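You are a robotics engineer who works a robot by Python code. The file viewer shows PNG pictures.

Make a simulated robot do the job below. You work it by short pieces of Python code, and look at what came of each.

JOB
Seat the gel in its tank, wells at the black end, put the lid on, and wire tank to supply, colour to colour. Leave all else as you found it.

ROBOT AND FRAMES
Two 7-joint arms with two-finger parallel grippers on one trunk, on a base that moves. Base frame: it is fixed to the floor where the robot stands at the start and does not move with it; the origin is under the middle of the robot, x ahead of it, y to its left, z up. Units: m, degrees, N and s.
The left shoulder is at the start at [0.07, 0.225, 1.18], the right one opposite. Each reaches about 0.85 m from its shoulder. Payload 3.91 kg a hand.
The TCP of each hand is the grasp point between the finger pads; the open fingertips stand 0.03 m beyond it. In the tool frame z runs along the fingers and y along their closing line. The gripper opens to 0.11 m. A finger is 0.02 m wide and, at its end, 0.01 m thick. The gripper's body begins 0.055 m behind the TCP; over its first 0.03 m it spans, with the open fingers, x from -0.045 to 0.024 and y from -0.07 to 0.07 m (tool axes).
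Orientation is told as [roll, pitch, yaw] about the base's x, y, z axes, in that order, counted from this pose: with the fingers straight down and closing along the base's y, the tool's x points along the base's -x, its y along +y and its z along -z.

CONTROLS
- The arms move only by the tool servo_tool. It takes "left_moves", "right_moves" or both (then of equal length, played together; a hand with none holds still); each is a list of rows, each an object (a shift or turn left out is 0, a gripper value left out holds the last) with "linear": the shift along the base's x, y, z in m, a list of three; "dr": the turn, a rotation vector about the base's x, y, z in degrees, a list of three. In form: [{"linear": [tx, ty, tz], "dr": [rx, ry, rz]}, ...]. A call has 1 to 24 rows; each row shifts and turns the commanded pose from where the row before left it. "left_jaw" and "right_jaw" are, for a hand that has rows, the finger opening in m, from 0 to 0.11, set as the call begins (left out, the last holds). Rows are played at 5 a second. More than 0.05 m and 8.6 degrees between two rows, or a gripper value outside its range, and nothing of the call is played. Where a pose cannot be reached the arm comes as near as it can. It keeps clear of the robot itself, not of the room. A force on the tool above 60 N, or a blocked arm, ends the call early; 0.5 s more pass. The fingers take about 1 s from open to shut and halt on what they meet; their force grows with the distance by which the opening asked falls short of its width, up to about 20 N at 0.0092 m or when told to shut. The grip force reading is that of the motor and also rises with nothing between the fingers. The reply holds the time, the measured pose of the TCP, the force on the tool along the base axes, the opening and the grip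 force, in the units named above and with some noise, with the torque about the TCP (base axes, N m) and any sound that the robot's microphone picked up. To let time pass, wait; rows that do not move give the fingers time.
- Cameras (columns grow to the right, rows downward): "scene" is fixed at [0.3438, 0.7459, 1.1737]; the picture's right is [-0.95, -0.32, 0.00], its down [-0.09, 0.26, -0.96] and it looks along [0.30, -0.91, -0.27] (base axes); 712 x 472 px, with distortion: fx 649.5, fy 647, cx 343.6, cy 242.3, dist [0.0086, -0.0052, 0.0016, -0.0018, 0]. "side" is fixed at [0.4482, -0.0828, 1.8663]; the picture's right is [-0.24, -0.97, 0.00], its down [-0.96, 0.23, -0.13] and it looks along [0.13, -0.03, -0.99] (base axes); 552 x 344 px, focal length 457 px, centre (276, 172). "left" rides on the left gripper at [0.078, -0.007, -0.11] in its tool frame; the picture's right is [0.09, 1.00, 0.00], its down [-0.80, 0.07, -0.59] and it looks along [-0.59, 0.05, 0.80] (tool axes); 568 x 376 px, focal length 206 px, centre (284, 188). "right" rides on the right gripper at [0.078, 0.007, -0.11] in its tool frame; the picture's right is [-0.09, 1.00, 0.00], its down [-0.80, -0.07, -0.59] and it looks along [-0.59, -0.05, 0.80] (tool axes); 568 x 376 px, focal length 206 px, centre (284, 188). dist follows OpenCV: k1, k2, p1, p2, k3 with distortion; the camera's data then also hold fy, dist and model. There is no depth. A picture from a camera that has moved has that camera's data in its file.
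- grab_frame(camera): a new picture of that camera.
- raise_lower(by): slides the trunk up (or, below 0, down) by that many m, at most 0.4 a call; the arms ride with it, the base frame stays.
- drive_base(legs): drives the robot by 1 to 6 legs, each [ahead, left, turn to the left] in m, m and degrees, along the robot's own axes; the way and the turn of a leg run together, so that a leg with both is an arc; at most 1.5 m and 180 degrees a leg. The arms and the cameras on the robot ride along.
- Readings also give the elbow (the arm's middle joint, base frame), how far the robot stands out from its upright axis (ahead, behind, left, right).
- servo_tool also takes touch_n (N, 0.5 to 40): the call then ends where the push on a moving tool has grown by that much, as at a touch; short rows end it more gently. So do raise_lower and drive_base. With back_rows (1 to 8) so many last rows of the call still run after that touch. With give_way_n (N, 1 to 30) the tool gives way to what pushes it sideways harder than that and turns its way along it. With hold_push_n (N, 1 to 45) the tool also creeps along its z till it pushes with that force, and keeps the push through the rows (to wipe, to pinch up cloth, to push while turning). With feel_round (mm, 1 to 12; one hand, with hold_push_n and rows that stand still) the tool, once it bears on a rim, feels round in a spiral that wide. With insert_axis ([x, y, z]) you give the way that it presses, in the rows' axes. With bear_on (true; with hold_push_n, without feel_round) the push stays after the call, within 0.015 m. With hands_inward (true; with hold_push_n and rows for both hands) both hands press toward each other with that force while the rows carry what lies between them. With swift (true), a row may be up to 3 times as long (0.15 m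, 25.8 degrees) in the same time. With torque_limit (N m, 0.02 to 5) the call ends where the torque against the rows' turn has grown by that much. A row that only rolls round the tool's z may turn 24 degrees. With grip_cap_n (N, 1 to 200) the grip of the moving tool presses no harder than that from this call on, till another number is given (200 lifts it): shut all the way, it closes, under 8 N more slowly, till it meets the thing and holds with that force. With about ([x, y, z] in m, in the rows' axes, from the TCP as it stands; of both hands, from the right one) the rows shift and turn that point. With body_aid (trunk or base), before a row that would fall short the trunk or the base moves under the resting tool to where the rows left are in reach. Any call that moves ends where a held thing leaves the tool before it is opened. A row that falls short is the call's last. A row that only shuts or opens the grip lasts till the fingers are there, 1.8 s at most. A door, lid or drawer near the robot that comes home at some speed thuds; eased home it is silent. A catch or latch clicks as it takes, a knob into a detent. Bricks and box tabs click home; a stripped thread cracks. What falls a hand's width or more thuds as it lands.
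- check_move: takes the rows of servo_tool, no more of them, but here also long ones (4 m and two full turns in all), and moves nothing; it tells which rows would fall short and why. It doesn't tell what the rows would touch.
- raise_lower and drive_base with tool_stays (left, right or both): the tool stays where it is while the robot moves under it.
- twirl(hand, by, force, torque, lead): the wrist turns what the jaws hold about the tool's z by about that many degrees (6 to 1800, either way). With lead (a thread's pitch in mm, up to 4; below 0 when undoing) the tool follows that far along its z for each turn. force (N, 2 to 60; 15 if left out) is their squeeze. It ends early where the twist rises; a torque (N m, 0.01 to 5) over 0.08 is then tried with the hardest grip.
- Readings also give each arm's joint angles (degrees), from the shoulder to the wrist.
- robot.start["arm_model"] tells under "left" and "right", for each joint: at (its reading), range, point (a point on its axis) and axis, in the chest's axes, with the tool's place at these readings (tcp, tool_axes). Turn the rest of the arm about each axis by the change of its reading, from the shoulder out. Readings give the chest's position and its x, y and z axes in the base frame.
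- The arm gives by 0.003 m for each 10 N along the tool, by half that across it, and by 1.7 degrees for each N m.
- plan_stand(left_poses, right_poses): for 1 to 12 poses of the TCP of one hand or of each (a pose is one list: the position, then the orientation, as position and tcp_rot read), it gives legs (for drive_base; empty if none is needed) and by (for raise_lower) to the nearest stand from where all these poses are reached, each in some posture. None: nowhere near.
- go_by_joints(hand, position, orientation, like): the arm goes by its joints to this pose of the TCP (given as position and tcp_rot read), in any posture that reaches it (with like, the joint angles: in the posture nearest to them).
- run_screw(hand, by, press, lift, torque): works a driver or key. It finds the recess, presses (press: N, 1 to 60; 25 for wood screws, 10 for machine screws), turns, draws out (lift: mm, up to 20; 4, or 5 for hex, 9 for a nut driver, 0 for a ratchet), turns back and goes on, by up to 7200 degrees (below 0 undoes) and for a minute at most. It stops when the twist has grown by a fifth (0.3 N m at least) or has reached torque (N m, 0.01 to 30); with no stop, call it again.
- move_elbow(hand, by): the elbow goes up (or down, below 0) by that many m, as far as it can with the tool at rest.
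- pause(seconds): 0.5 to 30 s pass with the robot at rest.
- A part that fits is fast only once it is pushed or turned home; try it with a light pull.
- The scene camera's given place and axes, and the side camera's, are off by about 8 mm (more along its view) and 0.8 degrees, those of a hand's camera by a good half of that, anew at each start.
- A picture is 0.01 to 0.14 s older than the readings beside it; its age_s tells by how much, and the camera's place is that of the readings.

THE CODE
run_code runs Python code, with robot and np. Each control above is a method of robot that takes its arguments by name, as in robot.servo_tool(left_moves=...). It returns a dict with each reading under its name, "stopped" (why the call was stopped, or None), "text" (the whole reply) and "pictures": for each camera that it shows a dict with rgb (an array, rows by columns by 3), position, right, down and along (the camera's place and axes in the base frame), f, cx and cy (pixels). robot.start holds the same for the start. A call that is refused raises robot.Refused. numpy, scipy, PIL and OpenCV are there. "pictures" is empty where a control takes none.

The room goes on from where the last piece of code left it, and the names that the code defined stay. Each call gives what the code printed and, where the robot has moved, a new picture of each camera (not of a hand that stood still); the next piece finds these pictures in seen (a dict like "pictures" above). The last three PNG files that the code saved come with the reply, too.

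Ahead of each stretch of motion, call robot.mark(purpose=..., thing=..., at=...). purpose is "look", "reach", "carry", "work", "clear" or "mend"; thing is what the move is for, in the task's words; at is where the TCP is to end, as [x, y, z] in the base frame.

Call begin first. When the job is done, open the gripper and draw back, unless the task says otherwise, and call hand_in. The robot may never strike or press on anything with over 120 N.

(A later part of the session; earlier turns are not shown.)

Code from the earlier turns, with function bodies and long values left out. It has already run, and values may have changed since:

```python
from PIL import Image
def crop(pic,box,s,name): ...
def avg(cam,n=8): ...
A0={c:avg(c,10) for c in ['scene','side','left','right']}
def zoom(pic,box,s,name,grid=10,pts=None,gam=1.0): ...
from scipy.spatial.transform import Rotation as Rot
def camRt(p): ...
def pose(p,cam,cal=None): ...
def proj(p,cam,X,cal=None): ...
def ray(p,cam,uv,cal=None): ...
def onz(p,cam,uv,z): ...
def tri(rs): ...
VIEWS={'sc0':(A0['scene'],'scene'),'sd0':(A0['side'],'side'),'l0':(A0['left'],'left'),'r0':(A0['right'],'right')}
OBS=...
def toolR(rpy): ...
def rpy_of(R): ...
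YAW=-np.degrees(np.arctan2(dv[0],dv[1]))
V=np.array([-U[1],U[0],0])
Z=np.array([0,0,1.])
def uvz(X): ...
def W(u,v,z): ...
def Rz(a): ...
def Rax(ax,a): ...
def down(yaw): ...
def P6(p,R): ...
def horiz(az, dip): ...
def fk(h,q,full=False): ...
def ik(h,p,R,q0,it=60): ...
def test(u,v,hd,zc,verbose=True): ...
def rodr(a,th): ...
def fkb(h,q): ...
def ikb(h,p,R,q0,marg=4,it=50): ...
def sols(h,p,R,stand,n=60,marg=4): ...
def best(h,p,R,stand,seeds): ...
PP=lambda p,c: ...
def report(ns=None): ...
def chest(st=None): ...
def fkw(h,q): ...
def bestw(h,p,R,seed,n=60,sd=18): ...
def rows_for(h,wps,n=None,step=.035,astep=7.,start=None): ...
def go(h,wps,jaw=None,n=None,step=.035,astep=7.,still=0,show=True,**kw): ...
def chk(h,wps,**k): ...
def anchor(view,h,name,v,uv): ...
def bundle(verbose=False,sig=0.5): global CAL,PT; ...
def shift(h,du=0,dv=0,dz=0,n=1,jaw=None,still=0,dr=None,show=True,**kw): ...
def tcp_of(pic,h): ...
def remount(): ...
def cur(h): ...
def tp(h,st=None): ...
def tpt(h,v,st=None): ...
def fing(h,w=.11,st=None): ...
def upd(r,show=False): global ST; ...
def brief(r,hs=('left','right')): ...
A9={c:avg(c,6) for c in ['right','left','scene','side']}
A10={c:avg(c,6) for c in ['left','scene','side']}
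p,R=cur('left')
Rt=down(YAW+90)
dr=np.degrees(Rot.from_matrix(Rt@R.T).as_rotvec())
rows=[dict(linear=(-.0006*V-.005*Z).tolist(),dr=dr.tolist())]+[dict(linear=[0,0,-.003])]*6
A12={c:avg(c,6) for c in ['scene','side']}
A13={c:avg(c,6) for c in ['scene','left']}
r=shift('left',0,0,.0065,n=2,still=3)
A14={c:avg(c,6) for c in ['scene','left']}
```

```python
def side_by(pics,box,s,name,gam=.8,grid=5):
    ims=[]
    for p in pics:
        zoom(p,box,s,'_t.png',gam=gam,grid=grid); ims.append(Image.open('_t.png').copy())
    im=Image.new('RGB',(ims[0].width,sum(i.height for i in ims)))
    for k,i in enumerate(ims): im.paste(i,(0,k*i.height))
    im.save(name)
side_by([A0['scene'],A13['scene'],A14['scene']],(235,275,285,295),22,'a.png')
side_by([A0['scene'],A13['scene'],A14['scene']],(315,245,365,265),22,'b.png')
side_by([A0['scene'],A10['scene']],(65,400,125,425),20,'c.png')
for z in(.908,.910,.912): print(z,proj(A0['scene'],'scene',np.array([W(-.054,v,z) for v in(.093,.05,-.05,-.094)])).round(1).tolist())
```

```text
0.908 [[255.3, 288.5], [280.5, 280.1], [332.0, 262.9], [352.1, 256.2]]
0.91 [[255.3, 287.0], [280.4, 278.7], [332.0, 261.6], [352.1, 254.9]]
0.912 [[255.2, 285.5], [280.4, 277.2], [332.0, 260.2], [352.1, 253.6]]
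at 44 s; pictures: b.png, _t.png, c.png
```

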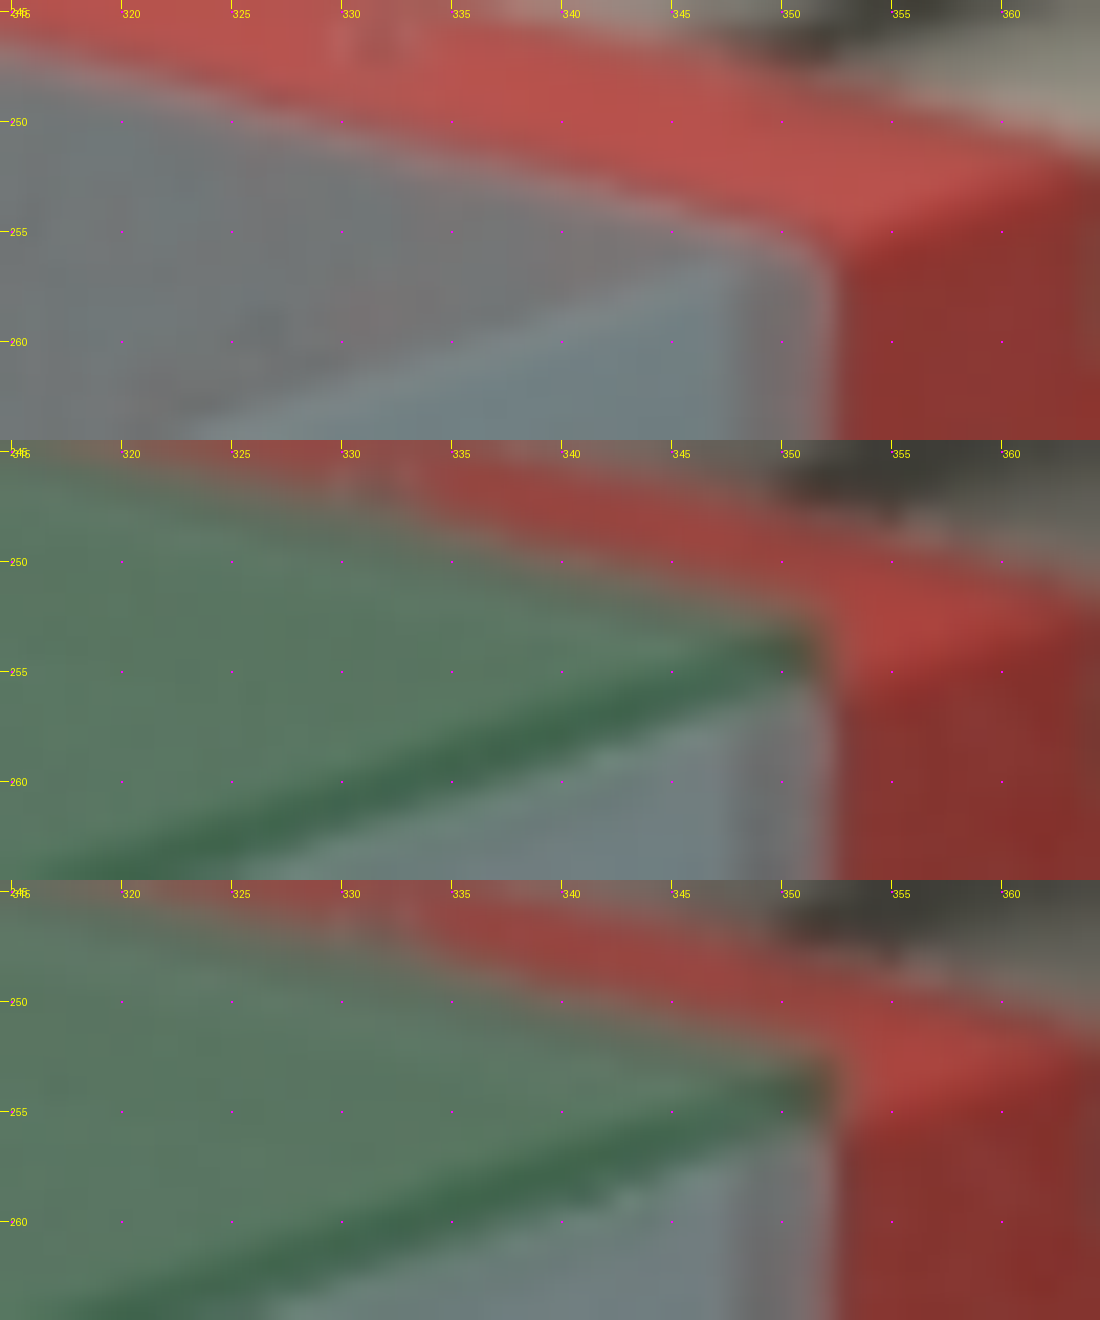

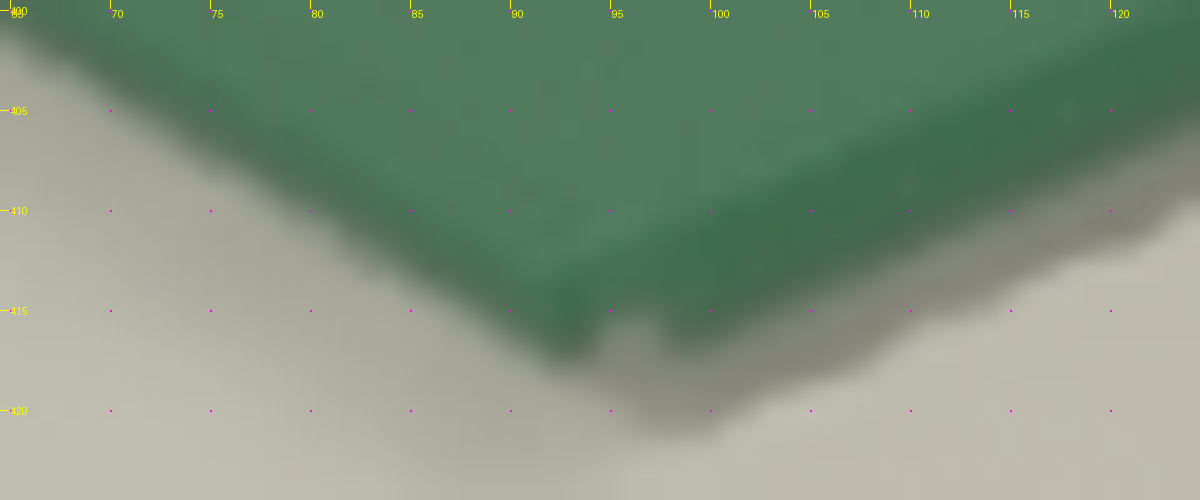

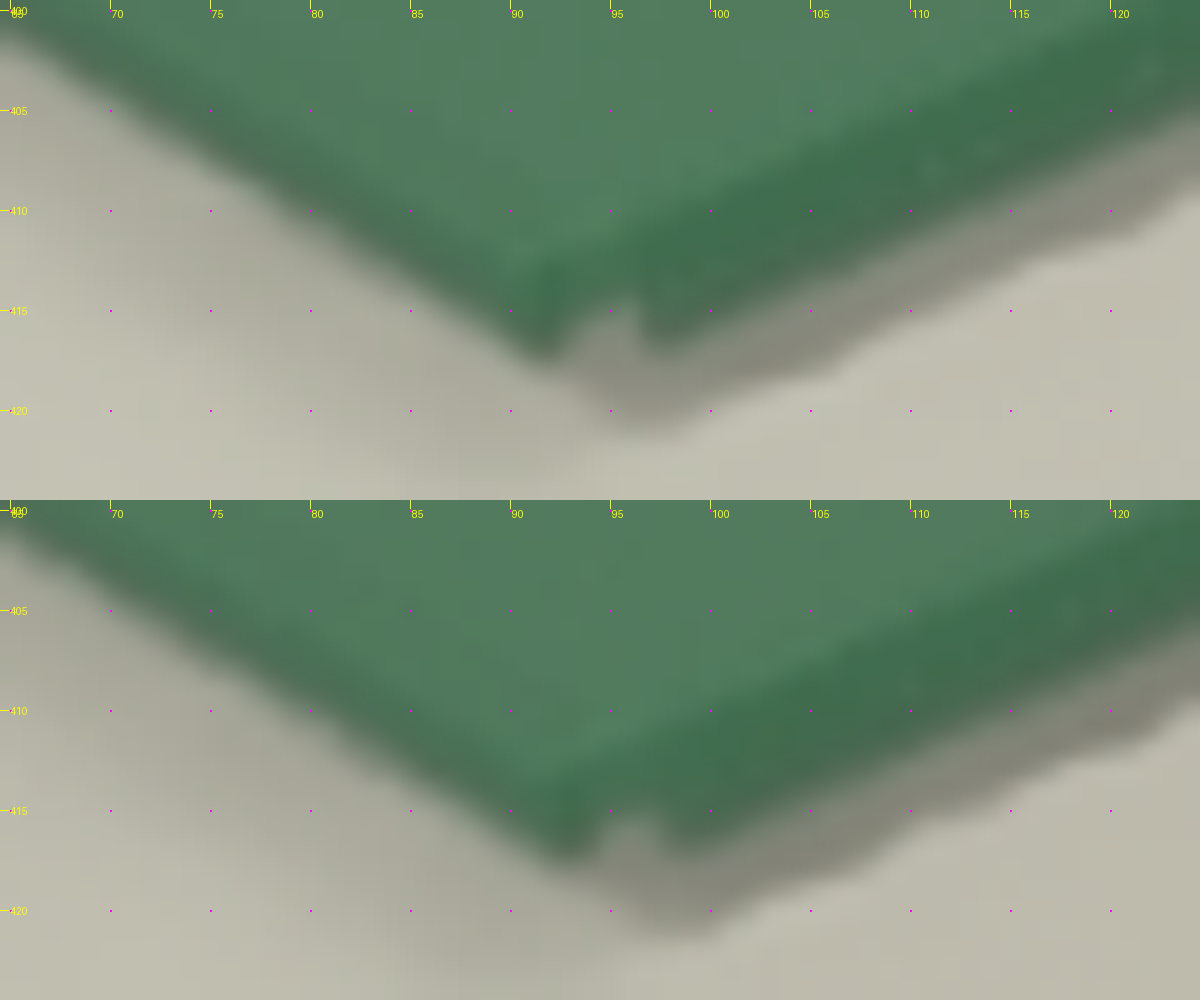

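```python
r=shift('left',.0005,0,0,n=1,still=6,hold_push_n=30)
Fz=r['left_mean force'][2]; print(r['left_ft_force'])
A15={c:avg(c,6) for c in ['scene','left']}
def side_by(pics,box,s,name,gam=.8,grid=5):
    ims=[]
    for p in pics:
        zoom(p,box,s,'/tmp/_t.png',gam=gam,grid=grid); ims.append(Image.open('/tmp/_t.png').copy())
    im=Image.new('RGB',(ims[0].width,sum(i.height for i in ims)))
    for k,i in enumerate(ims): im.paste(i,(0,k*i.height))
    im.save(name)
side_by([A0['scene'],A14['scene'],A15['scene']],(235,275,285,295),22,'a.png')
```

```text
t 46.0 stopped: None
left uvz [-0.0013 -0.0011  0.9441] rot [-0.12 -0.2  68.61] F(uvz) [-2.6  2.4 30.7] T [0.12, 0.1, 0.13] w 0.0153 g 20.1 q [90.0, 12.9, -111.9, 83.9, -68.4, 2.1, -108.1]
  meanF(uvz) [-1.61  2.3  24.21]
["left joints allow a turn about the tool's z of: [80.0, -290.0]"]
[-1.5, 3.2, 30.7]
at 46 s; pictures: scene, left, side, _t.png, a.png
```

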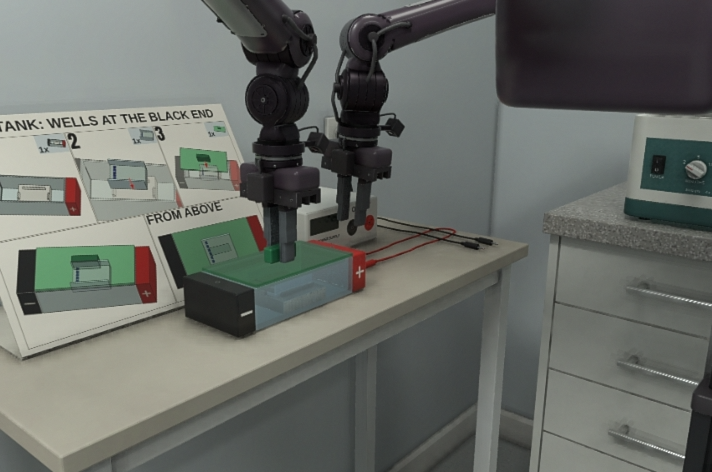

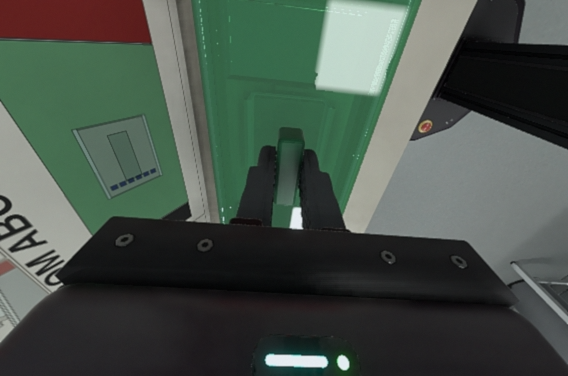

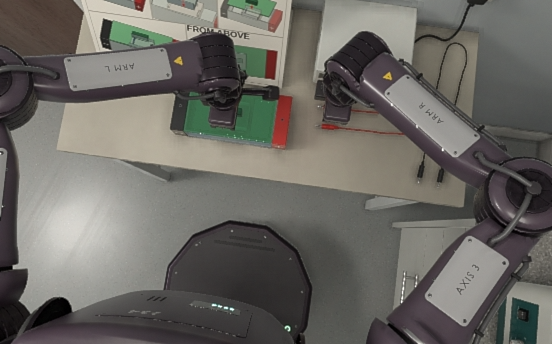

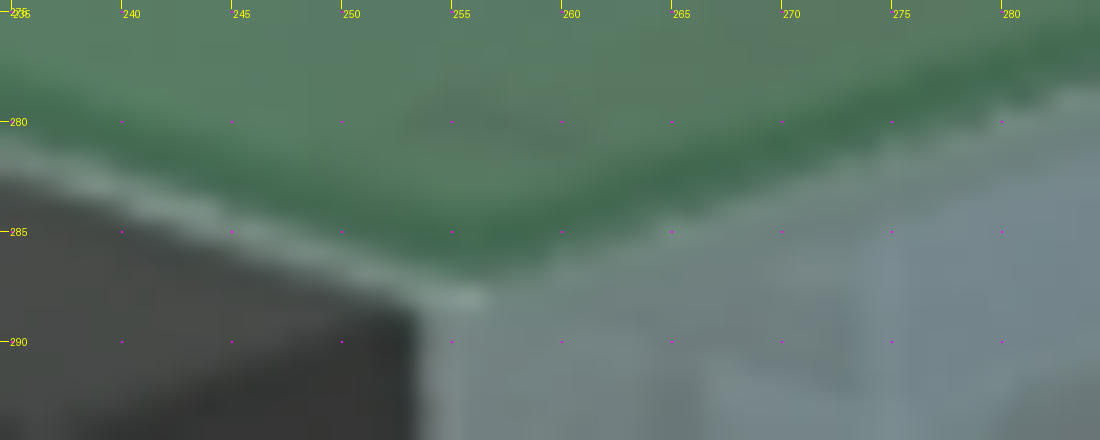

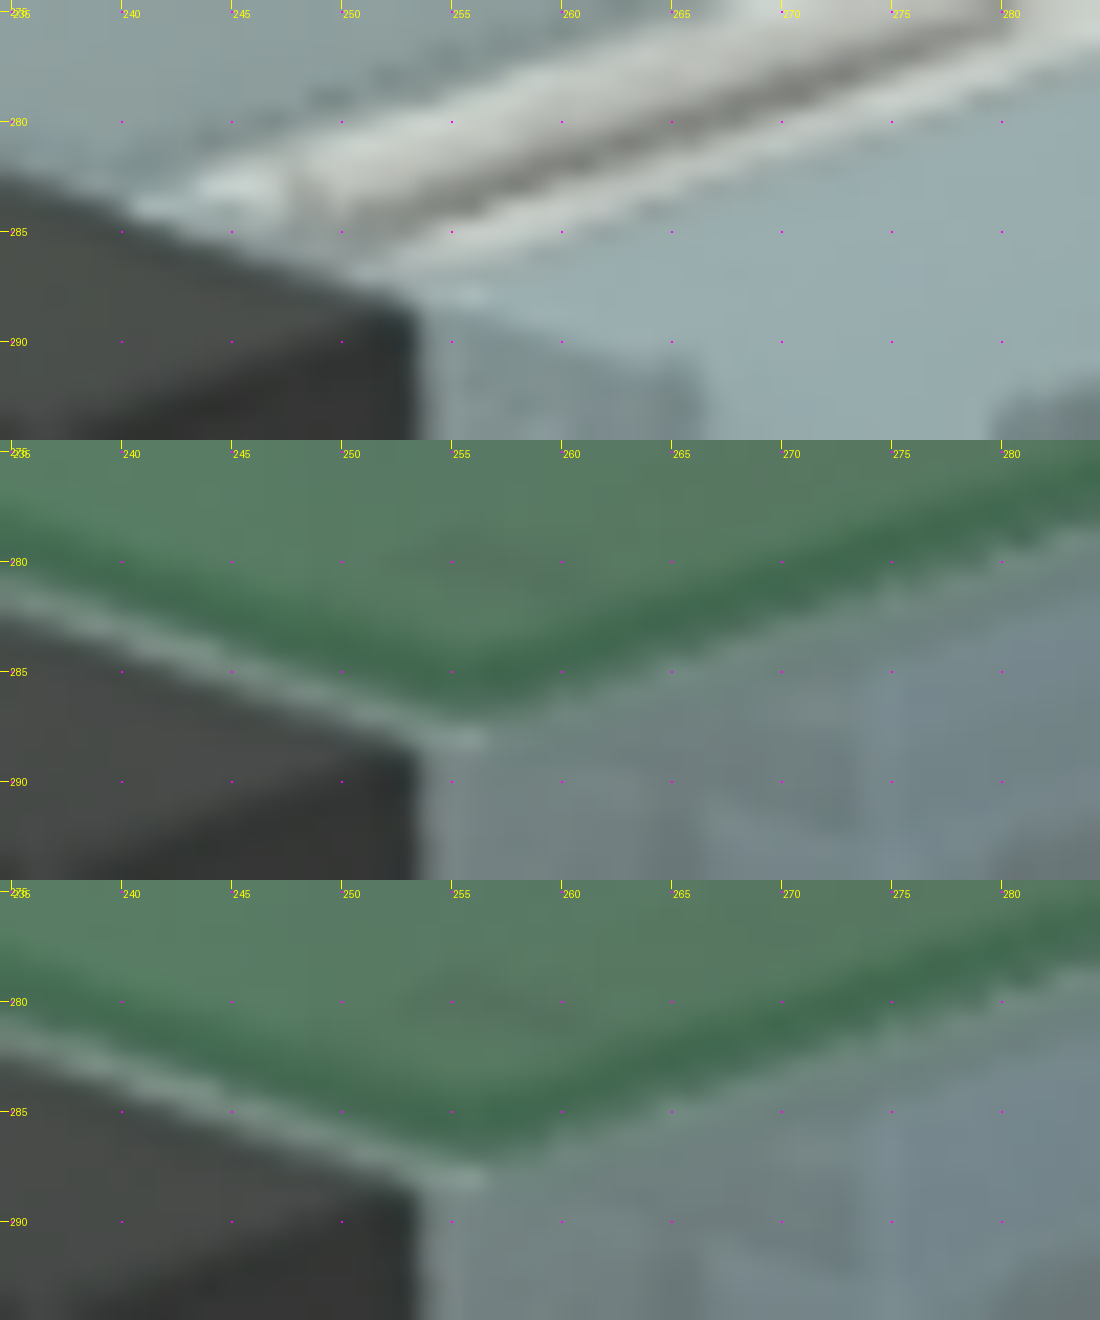

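```python
r=shift('left',0,0,.0145,n=3,still=3)
A16={c:avg(c,6) for c in ['scene']}
side_by([A15['scene'],A16['scene']],(180,235,375,340),6,'a.png',grid=10)
```

```text
t 47.3 stopped: None
left uvz [-0.0009 -0.0005  0.9445] rot [-0.16 -0.44 68.54] F(uvz) [ 0.8 -1.3 -1.9] T [-0.01, -0.04, 0.06] w 0.0154 g 19.7 q [90.5, 13.3, -111.6, 85.3, -68.8, 1.7, -107.3]
  meanF(uvz) [ 0.67  0.26 -1.54]
["left joints allow a turn about the tool's z of: [80.0, -280.0]"]
at 47 s; pictures: scene, side, _t.png, a.png
```

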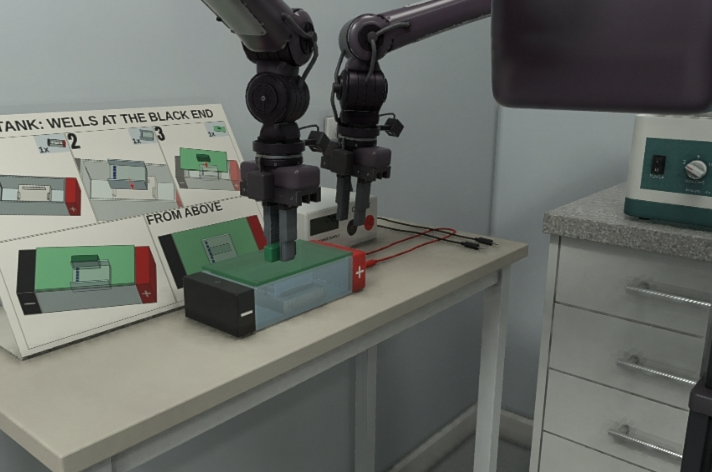

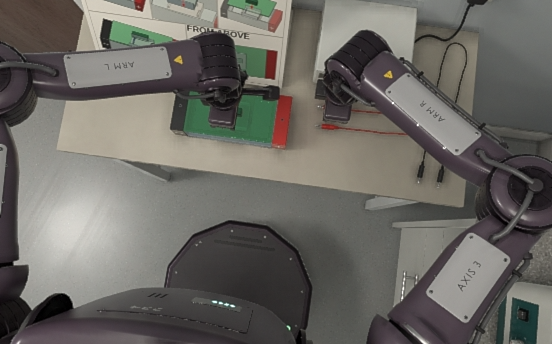

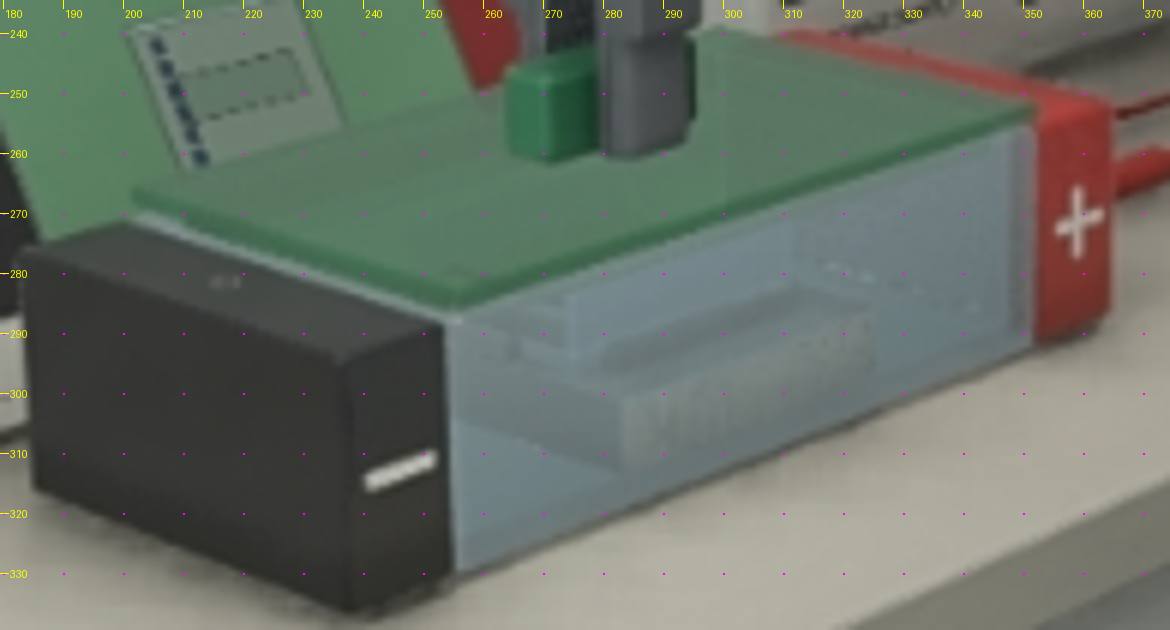

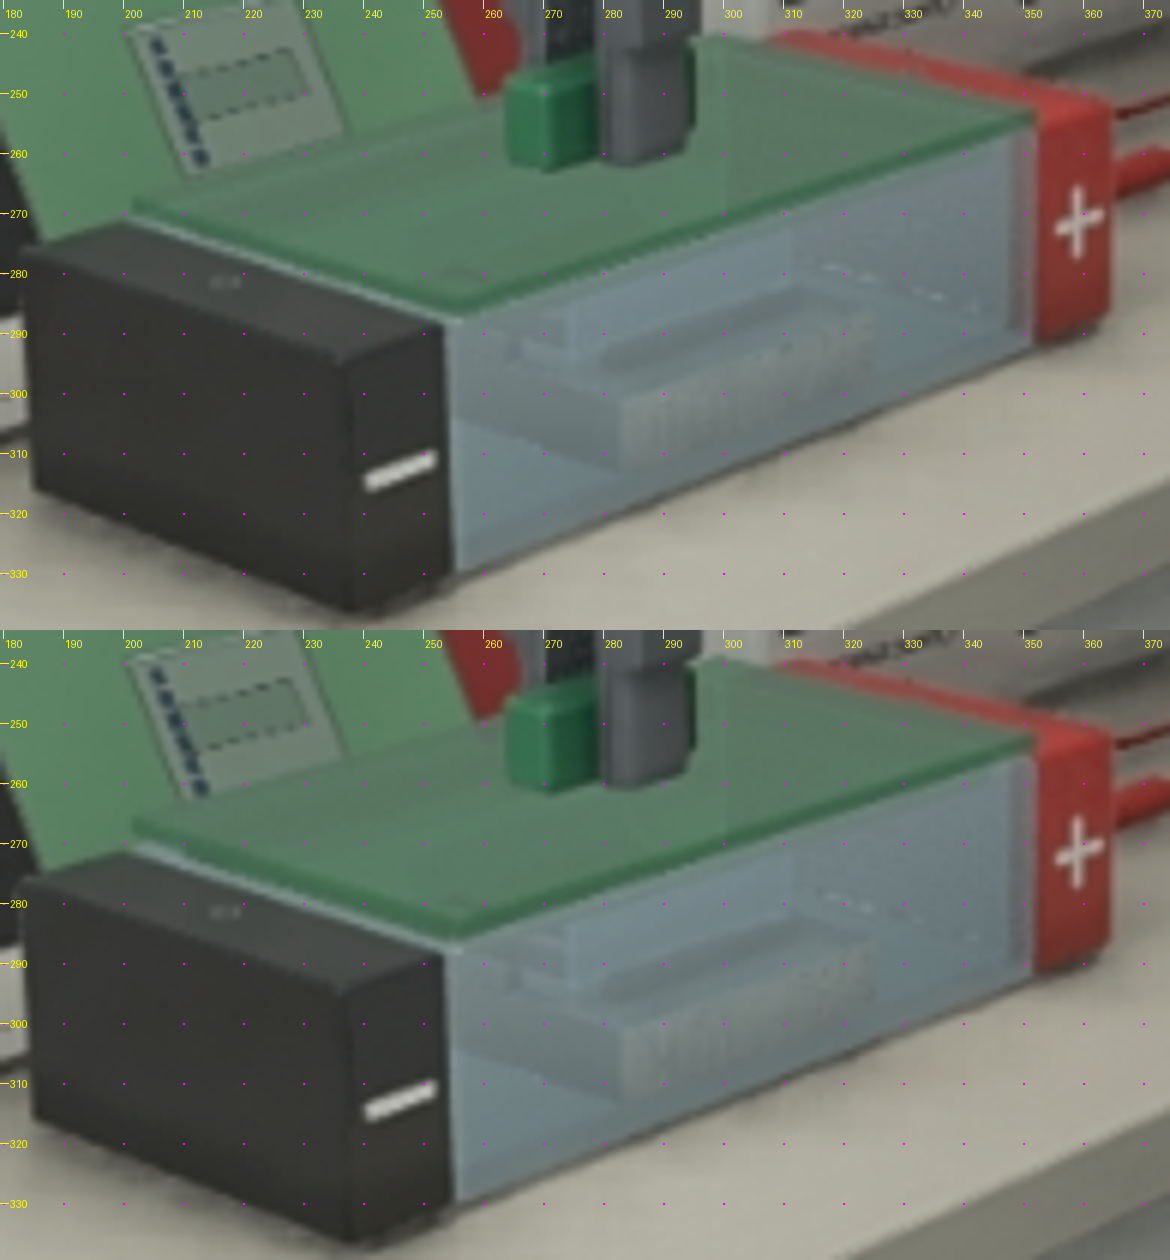

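```python
robot.mark(purpose='work',thing='lid',at=W(-.001,-.0005,.943).tolist())
r=shift('left',0,0,-.0035,n=1,still=2)
robot.mark(purpose='clear',thing='lid',at=W(-.09,.29,1.12).tolist())
p,R=cur('left')
rows=[dict(linear=[0,0,.0015]),dict(linear=[0,0,0])]+rows_for('left',[(p+.045*Z,R),(W(-.03,.1,1.06),R),(W(-.09,.29,1.12),R)],step=.035)
r=upd(robot.servo_tool(left_moves=rows,left_jaw=0.04)); brief(r)
A17={c:avg(c,8) for c in ['scene','side','right']}
zoom(A17['scene'],(180,215,375,340),7,'a.png',gam=.8)
zoom(A17['side'],(165,70,305,160),9,'b.png')
zoom(A17['right'],(260,85,350,165),13,'c.png',grid=5,gam=.8)
```

```text
t 48.0 stopped: None
left uvz [-0.0013 -0.002   0.9444] rot [-0.2  -0.23 68.46] F(uvz) [1.3 0.4 2.2] T [-0.14, 0.0, 0.05] w 0.0154 g 20.4 q [90.2, 13.4, -111.7, 85.0, -68.5, 1.7, -107.6]
  meanF(uvz) [ 0.77 -0.34  1.41]
["left joints allow a turn about the tool's z of: [80.0, -290.0]"]
t 51.8 stopped: None
left uvz [-0.0905  0.2915  1.1191] rot [ 0.01 -0.14 68.53] F(uvz) [-0.   0.3  0.6] T [0.04, -0.02, 0.02] w 0.0407 g 0.1 q [139.7, 69.3, -134.3, 122.5, -84.4, 14.7, -132.2]
right uvz [ 0.0464 -0.2095  0.9528] rot [-5.53  0.09 68.66] F(uvz) [ 0.4  0.6 -0.2] T [-0.01, 0.01, 0.0] w 0.0263 g 0.0 q [87.4, 36.0, -106.5, 88.2, -68.4, -6.1, 51.5]
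["left joints allow a turn about the tool's z of: [40.0, -300.0]"]
at 52 s; pictures: scene, left, side, a.png, b.png, c.png
```

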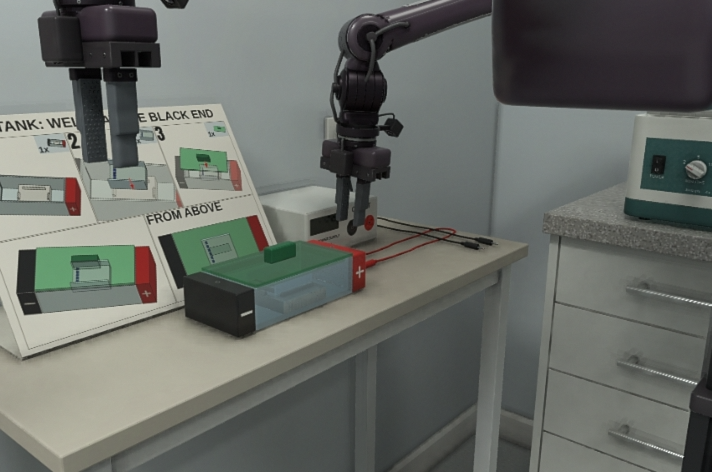

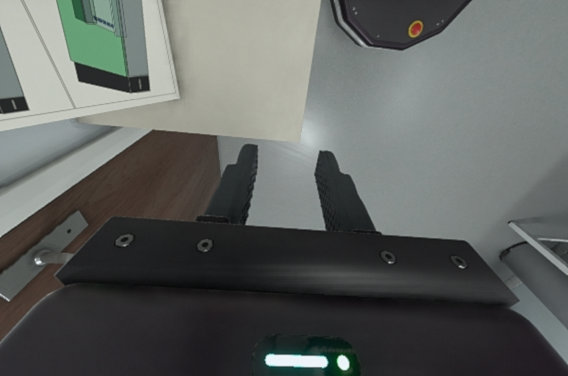

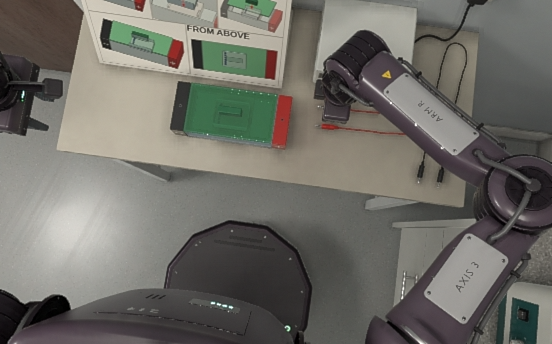

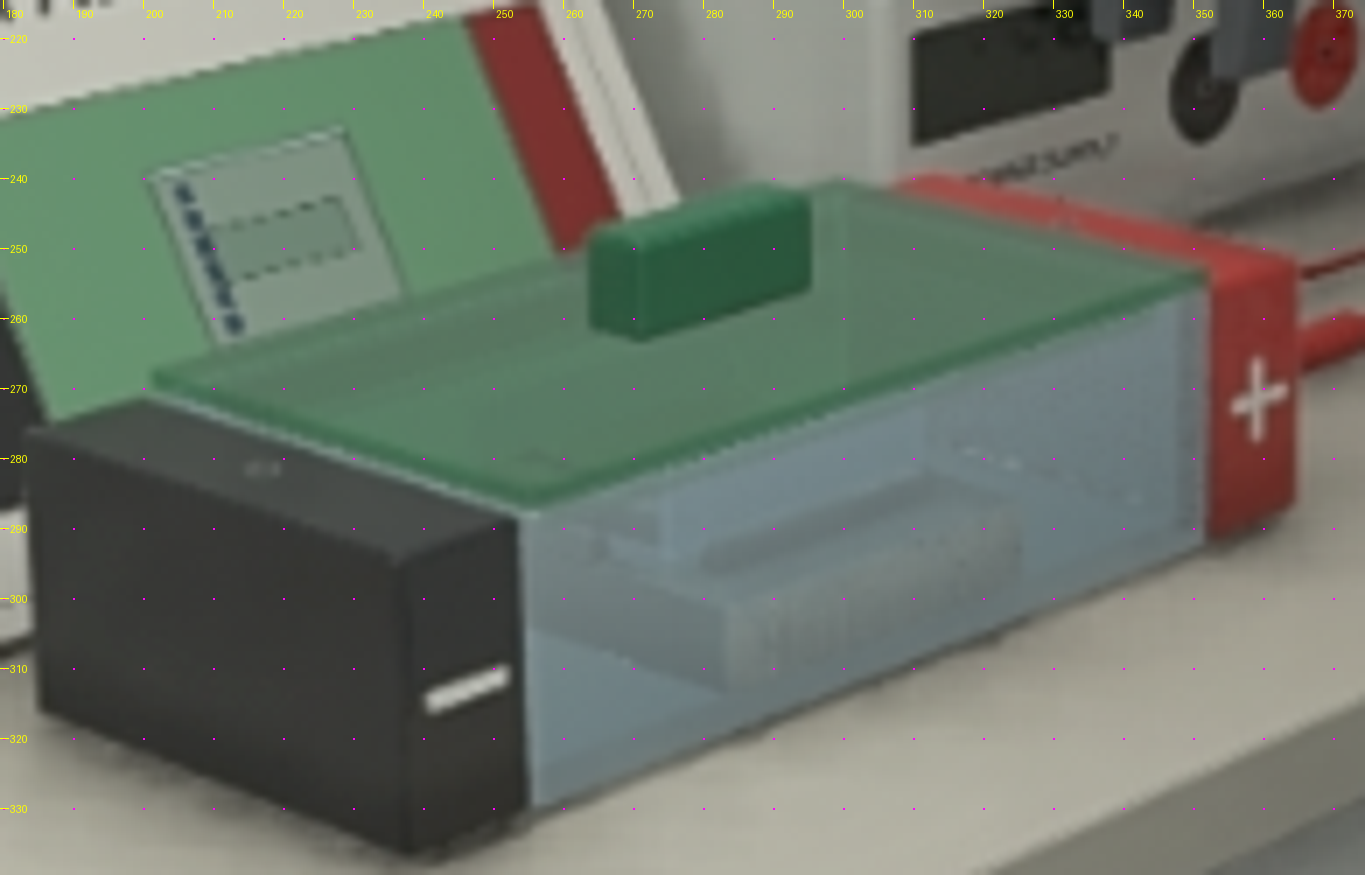

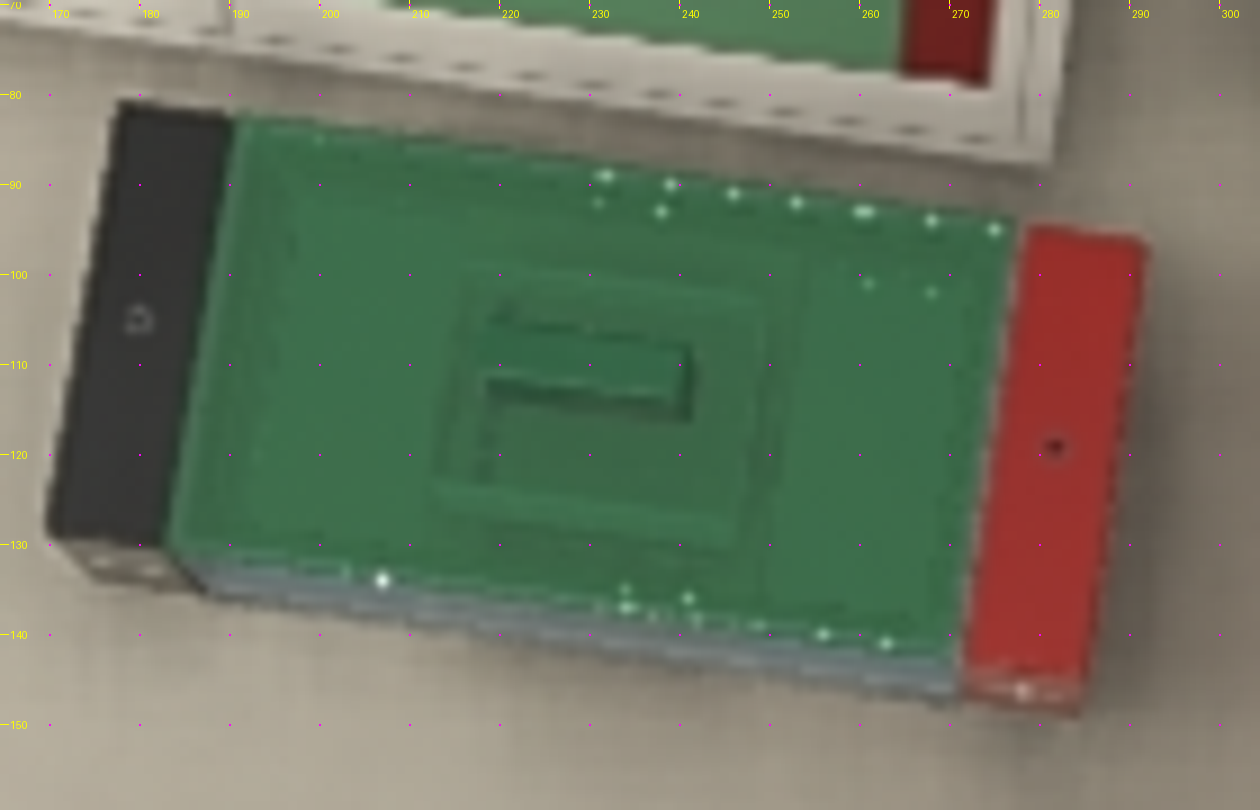

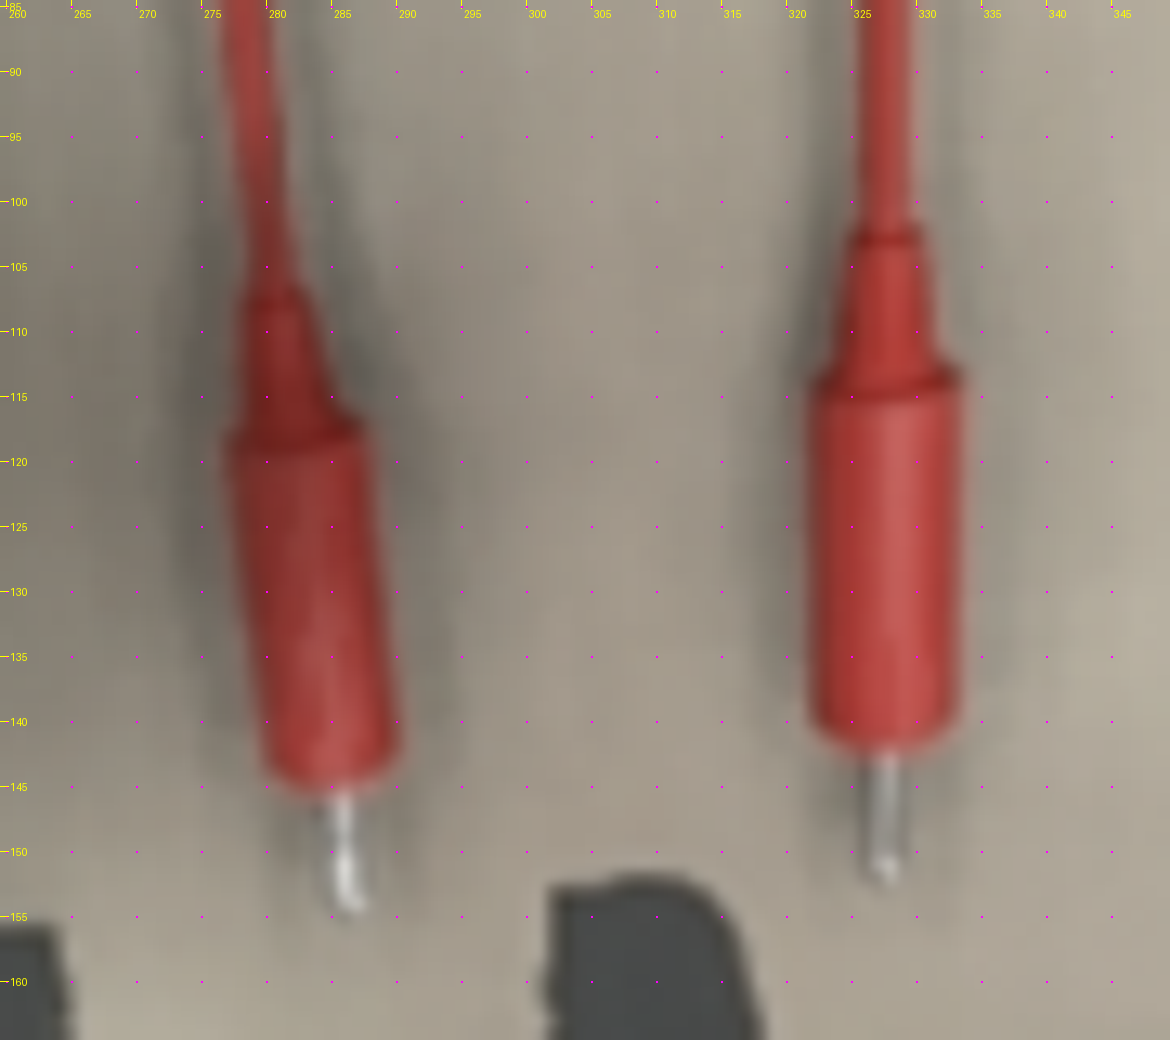

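```python
for A in(A9,A17):
    for nm,uvs in(('far',[(286.4,155.3),(285.1,143),(282.4,117.5),(280.7,107)]),('near',[(327.6,152.7),(327.6,140),(327.5,113.5),(327.6,102)])):
        print(nm,np.array([uvz(onz(A['right'],'right',uv,.856)) for uv in uvs]).round(4).tolist())
print([uvz(onz(A17['right'],'right',uv,.856)) for uv in[(321.7,127),(333.5,127)]])
zoom(A17['right'],(120,0,260,225),5,'a.png',pts=PP(A17['right'],'right'),gam=.7)
```

```text
far [[0.0532, -0.1843, 0.856], [0.0535, -0.199, 0.856], [0.0541, -0.2262, 0.856], [0.0549, -0.2363, 0.856]]
near [[0.0084, -0.1862, 0.856], [0.0091, -0.2008, 0.856], [0.0104, -0.2278, 0.856], [0.0107, -0.2384, 0.856]]
far [[0.0546, -0.1828, 0.856], [0.0549, -0.1976, 0.856], [0.0555, -0.2249, 0.856], [0.0563, -0.235, 0.856]]
near [[0.0097, -0.1848, 0.856], [0.0103, -0.1994, 0.856], [0.0116, -0.2266, 0.856], [0.012, -0.2372, 0.856]]
[array([ 0.0167, -0.2135,  0.856 ]), array([ 0.0052, -0.213 ,  0.856 ])]
at 52 s; pictures: a.png
```

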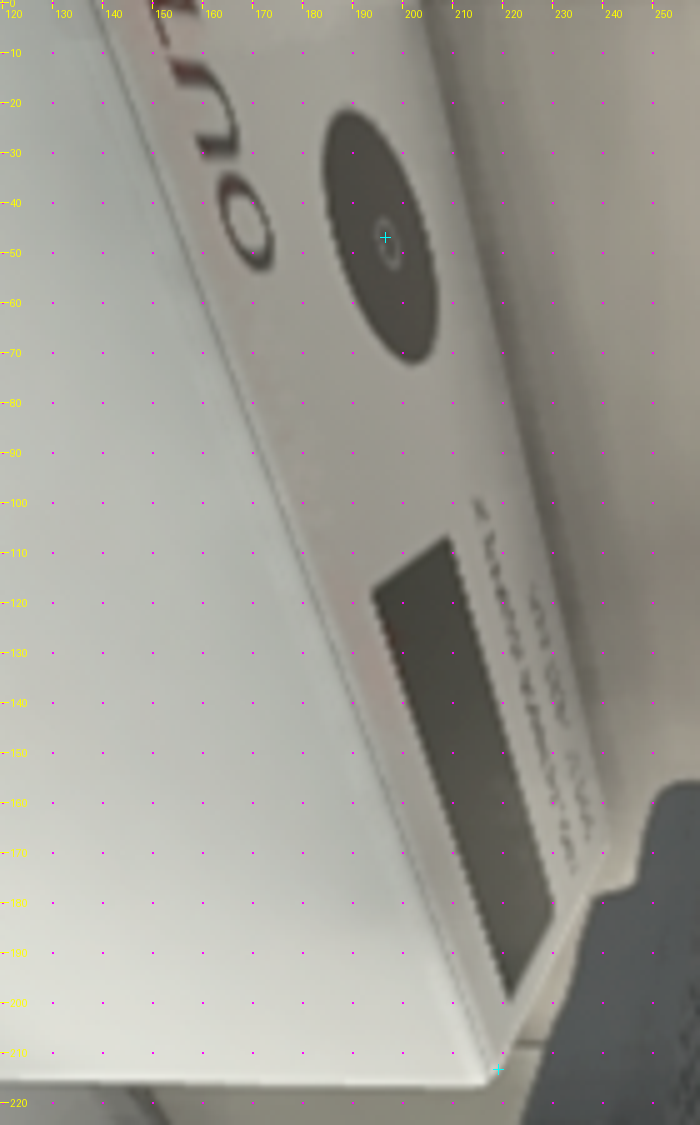

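```python
VIEWS['r9']=(A9['right'],'right');OBS['r9']=dict(supB=(197.2,48.2))
VIEWS['r17']=(A17['right'],'right');OBS['r17']=dict(supB=(197.2,48.2))
Rg=Rax(V,-5.5)@down(YAW+91.4)
ax=W(.0552,-.2122,.856)
tgt=ax-Rg[:,2]*(.03-.0037)
robot.mark(purpose='reach',thing='red lead, plug for the supply',at=tgt.tolist())
r=go('right',[(tgt+.008*Z-Rg[:,2]*0,Rg)],step=.02,jaw=0.025)
B1={c:avg(c,6) for c in ['scene','right']}
zoom(B1['right'],(235,110,335,215),10,'a.png',grid=5,gam=.7)
zoom(B1['scene'],(300,170,400,280),9,'b.png',gam=.7)
```

```text
t 53.6 stopped: None
right uvz [ 0.0518 -0.213   0.8914] rot [-5.55  0.11 69.99] F(uvz) [-0.1  0.2 -0.7] T [0.02, 0.0, 0.02] w 0.0253 g 0.1 q [80.8, 32.9, -108.8, 80.2, -61.3, -7.7, 45.5]
["right joints allow a turn about the tool's z of: [140.0, -230.0]"]
at 54 s; pictures: scene, right, side, a.png, b.png
```

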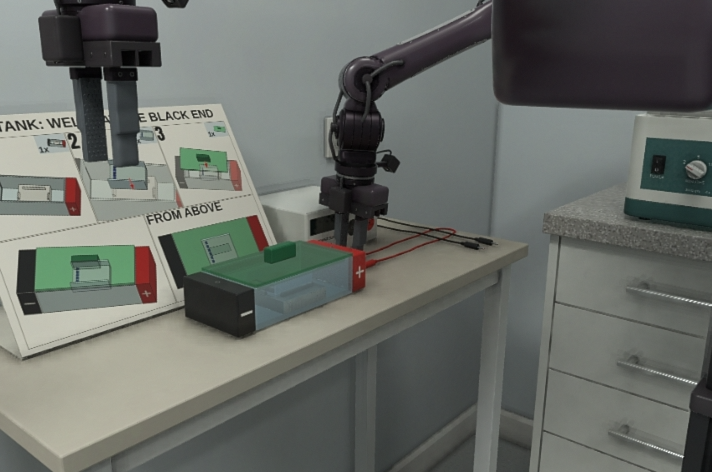

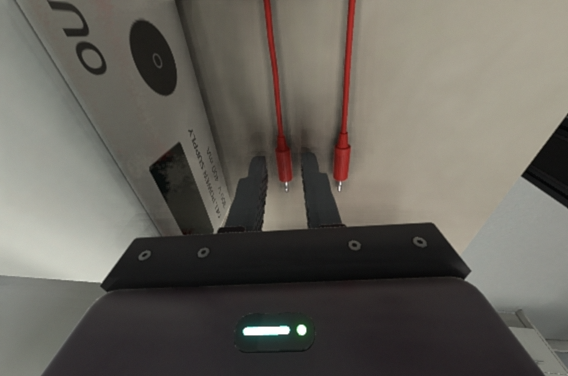

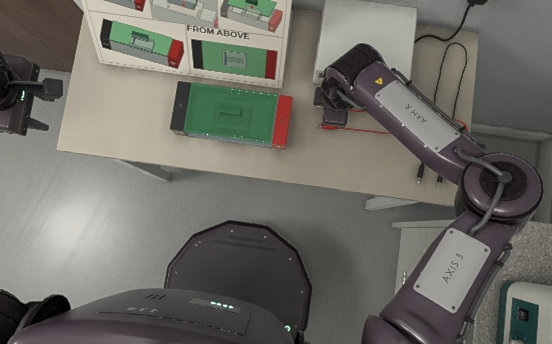

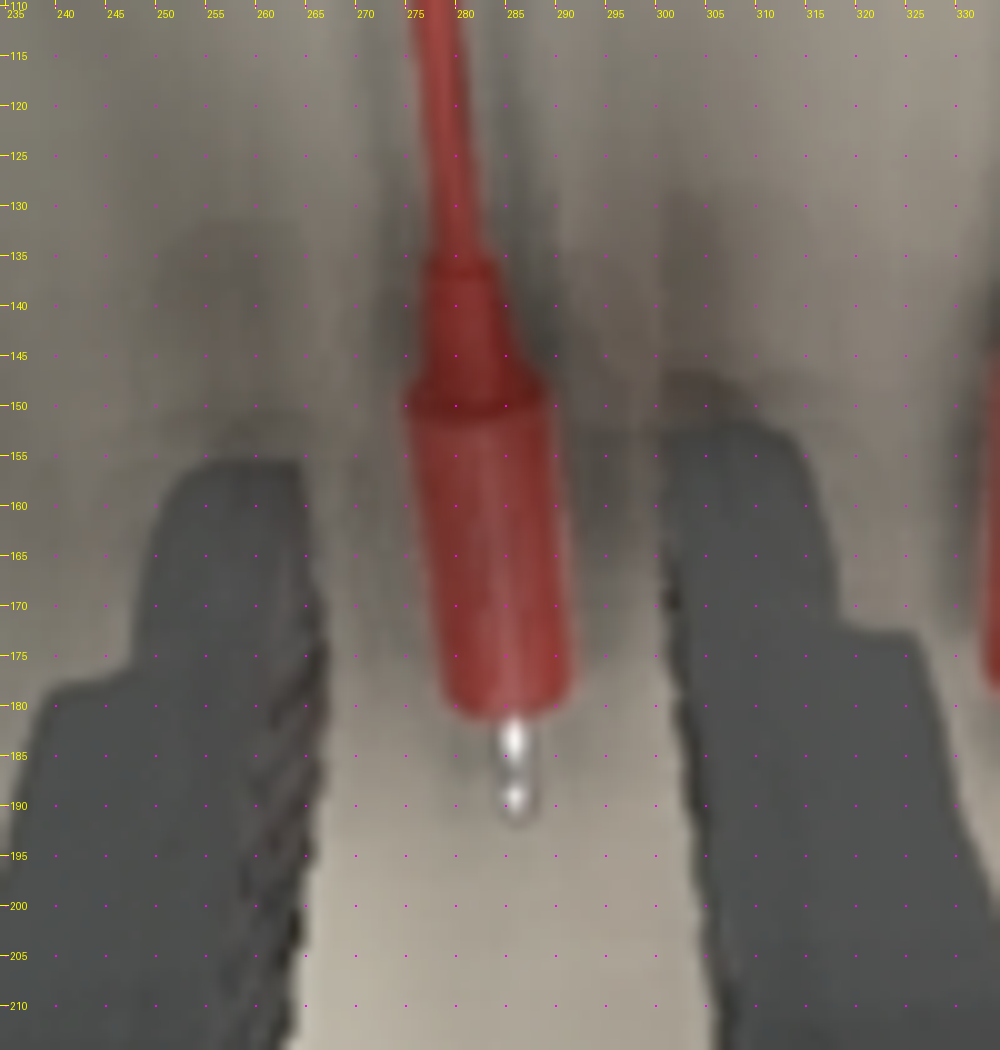

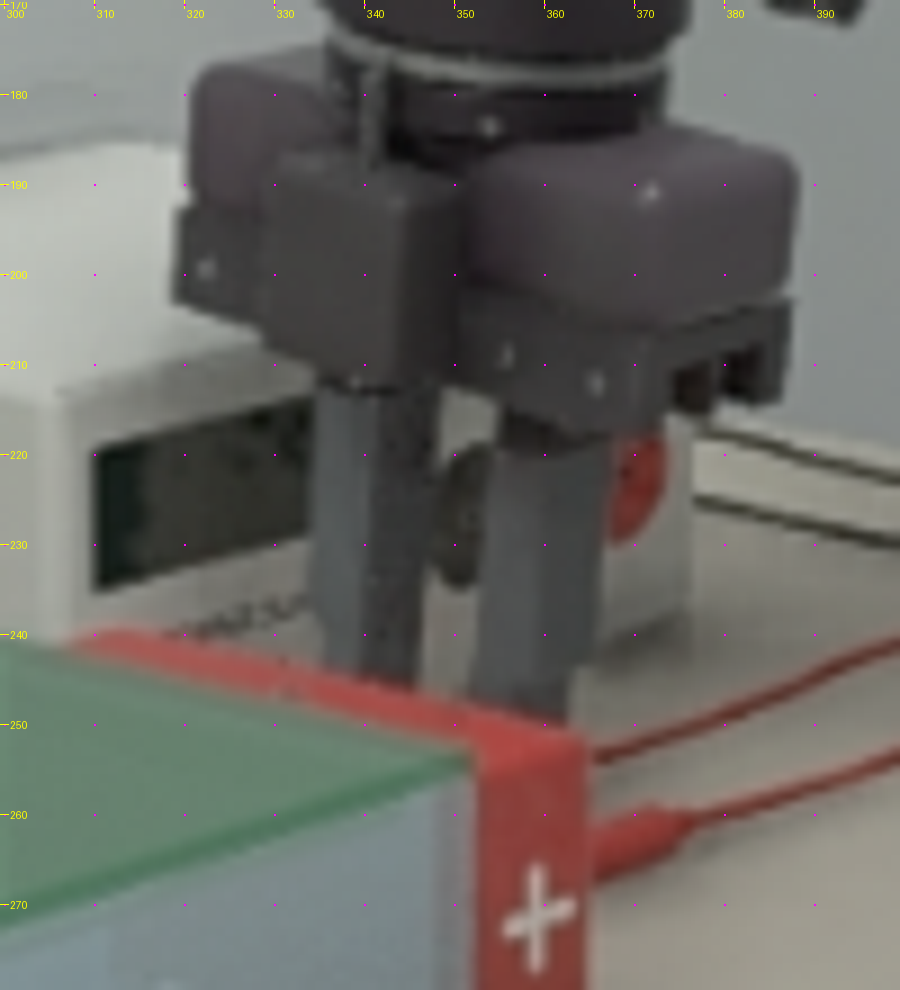

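```python
p,R=tp('right',B1)
print(np.array([(onz(B1['right'],'right',uv,.856)-p)@R for uv in[(286.2,191.7),(285.2,178.3),(282,148.7)]]))
VIEWS['rb1']=(B1['right'],'right');OBS['rb1']={}
r=shift('right',0,0,-.012,n=6,touch_n=2.5)
```

```text
[[-0.0303  0.0003  0.0355]
 [-0.016   0.0006  0.0355]
 [ 0.0114  0.0004  0.0356]]
t 55.3 stopped: stopped in row 6 (right hand): the force on the tool changed by as much as was asked; the commanded pose now lies on the row's line, as far along as the tool got
right uvz [ 0.0524 -0.212   0.8824] rot [-5.42 -0.01 70.03] F(uvz) [-0.8  0.7 -0.2] T [-0.01, 0.01, 0.01] w 0.0253 g 0.1 q [79.9, 32.2, -108.9, 78.8, -60.5, -7.8, 44.9]
["right joints allow a turn about the tool's z of: [140.0, -230.0]", "stopped in row 6 (right hand): the force on the tool changed by as much as was asked; the commanded pose now lies on the row's line, as far along as the tool got"]
at 55 s; pictures: scene, right, side
```

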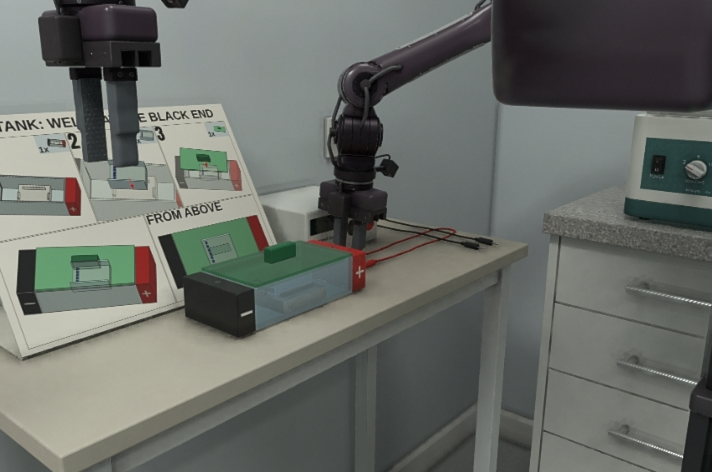

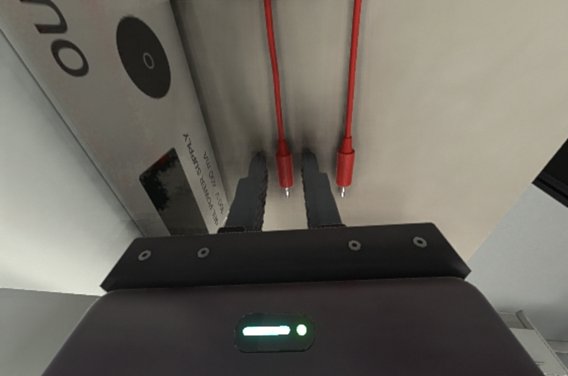

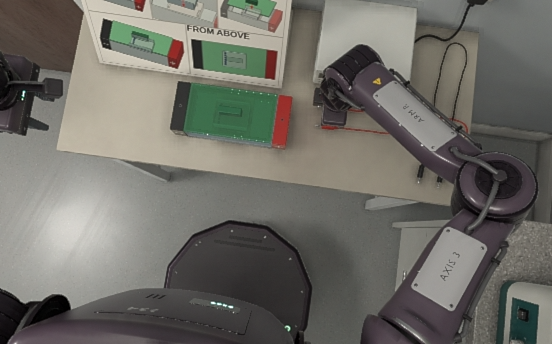

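```python
B2={c:avg(c,6) for c in ['right']}
r=shift('right',0,0,-.0006,jaw=0.0,still=4,grip_cap_n=200)
B3={c:avg(c,6) for c in ['right']}
side_by([B2['right'],B3['right']],(235,135,335,205),10,'a.png',gam=.7)
zoom(B2['right'],(110,10,190,105),10,'b.png',pts=PP(B2['right'],'right'),gam=.6,grid=5)
```

```text
t 56.8 stopped: None
right uvz [ 0.0519 -0.2126  0.8818] rot [-5.35  0.02 70.03] F(uvz) [0.  0.5 0.1] T [0.02, -0.05, 0.03] w 0.0107 g 20.5 q [79.8, 32.2, -109.0, 78.7, -60.5, -7.8, 44.8]
  meanF(uvz) [-0.38  0.    0.33]
["right joints allow a turn about the tool's z of: [140.0, -230.0]"]
at 57 s; pictures: scene, right, side, _t.png, a.png, b.png
```

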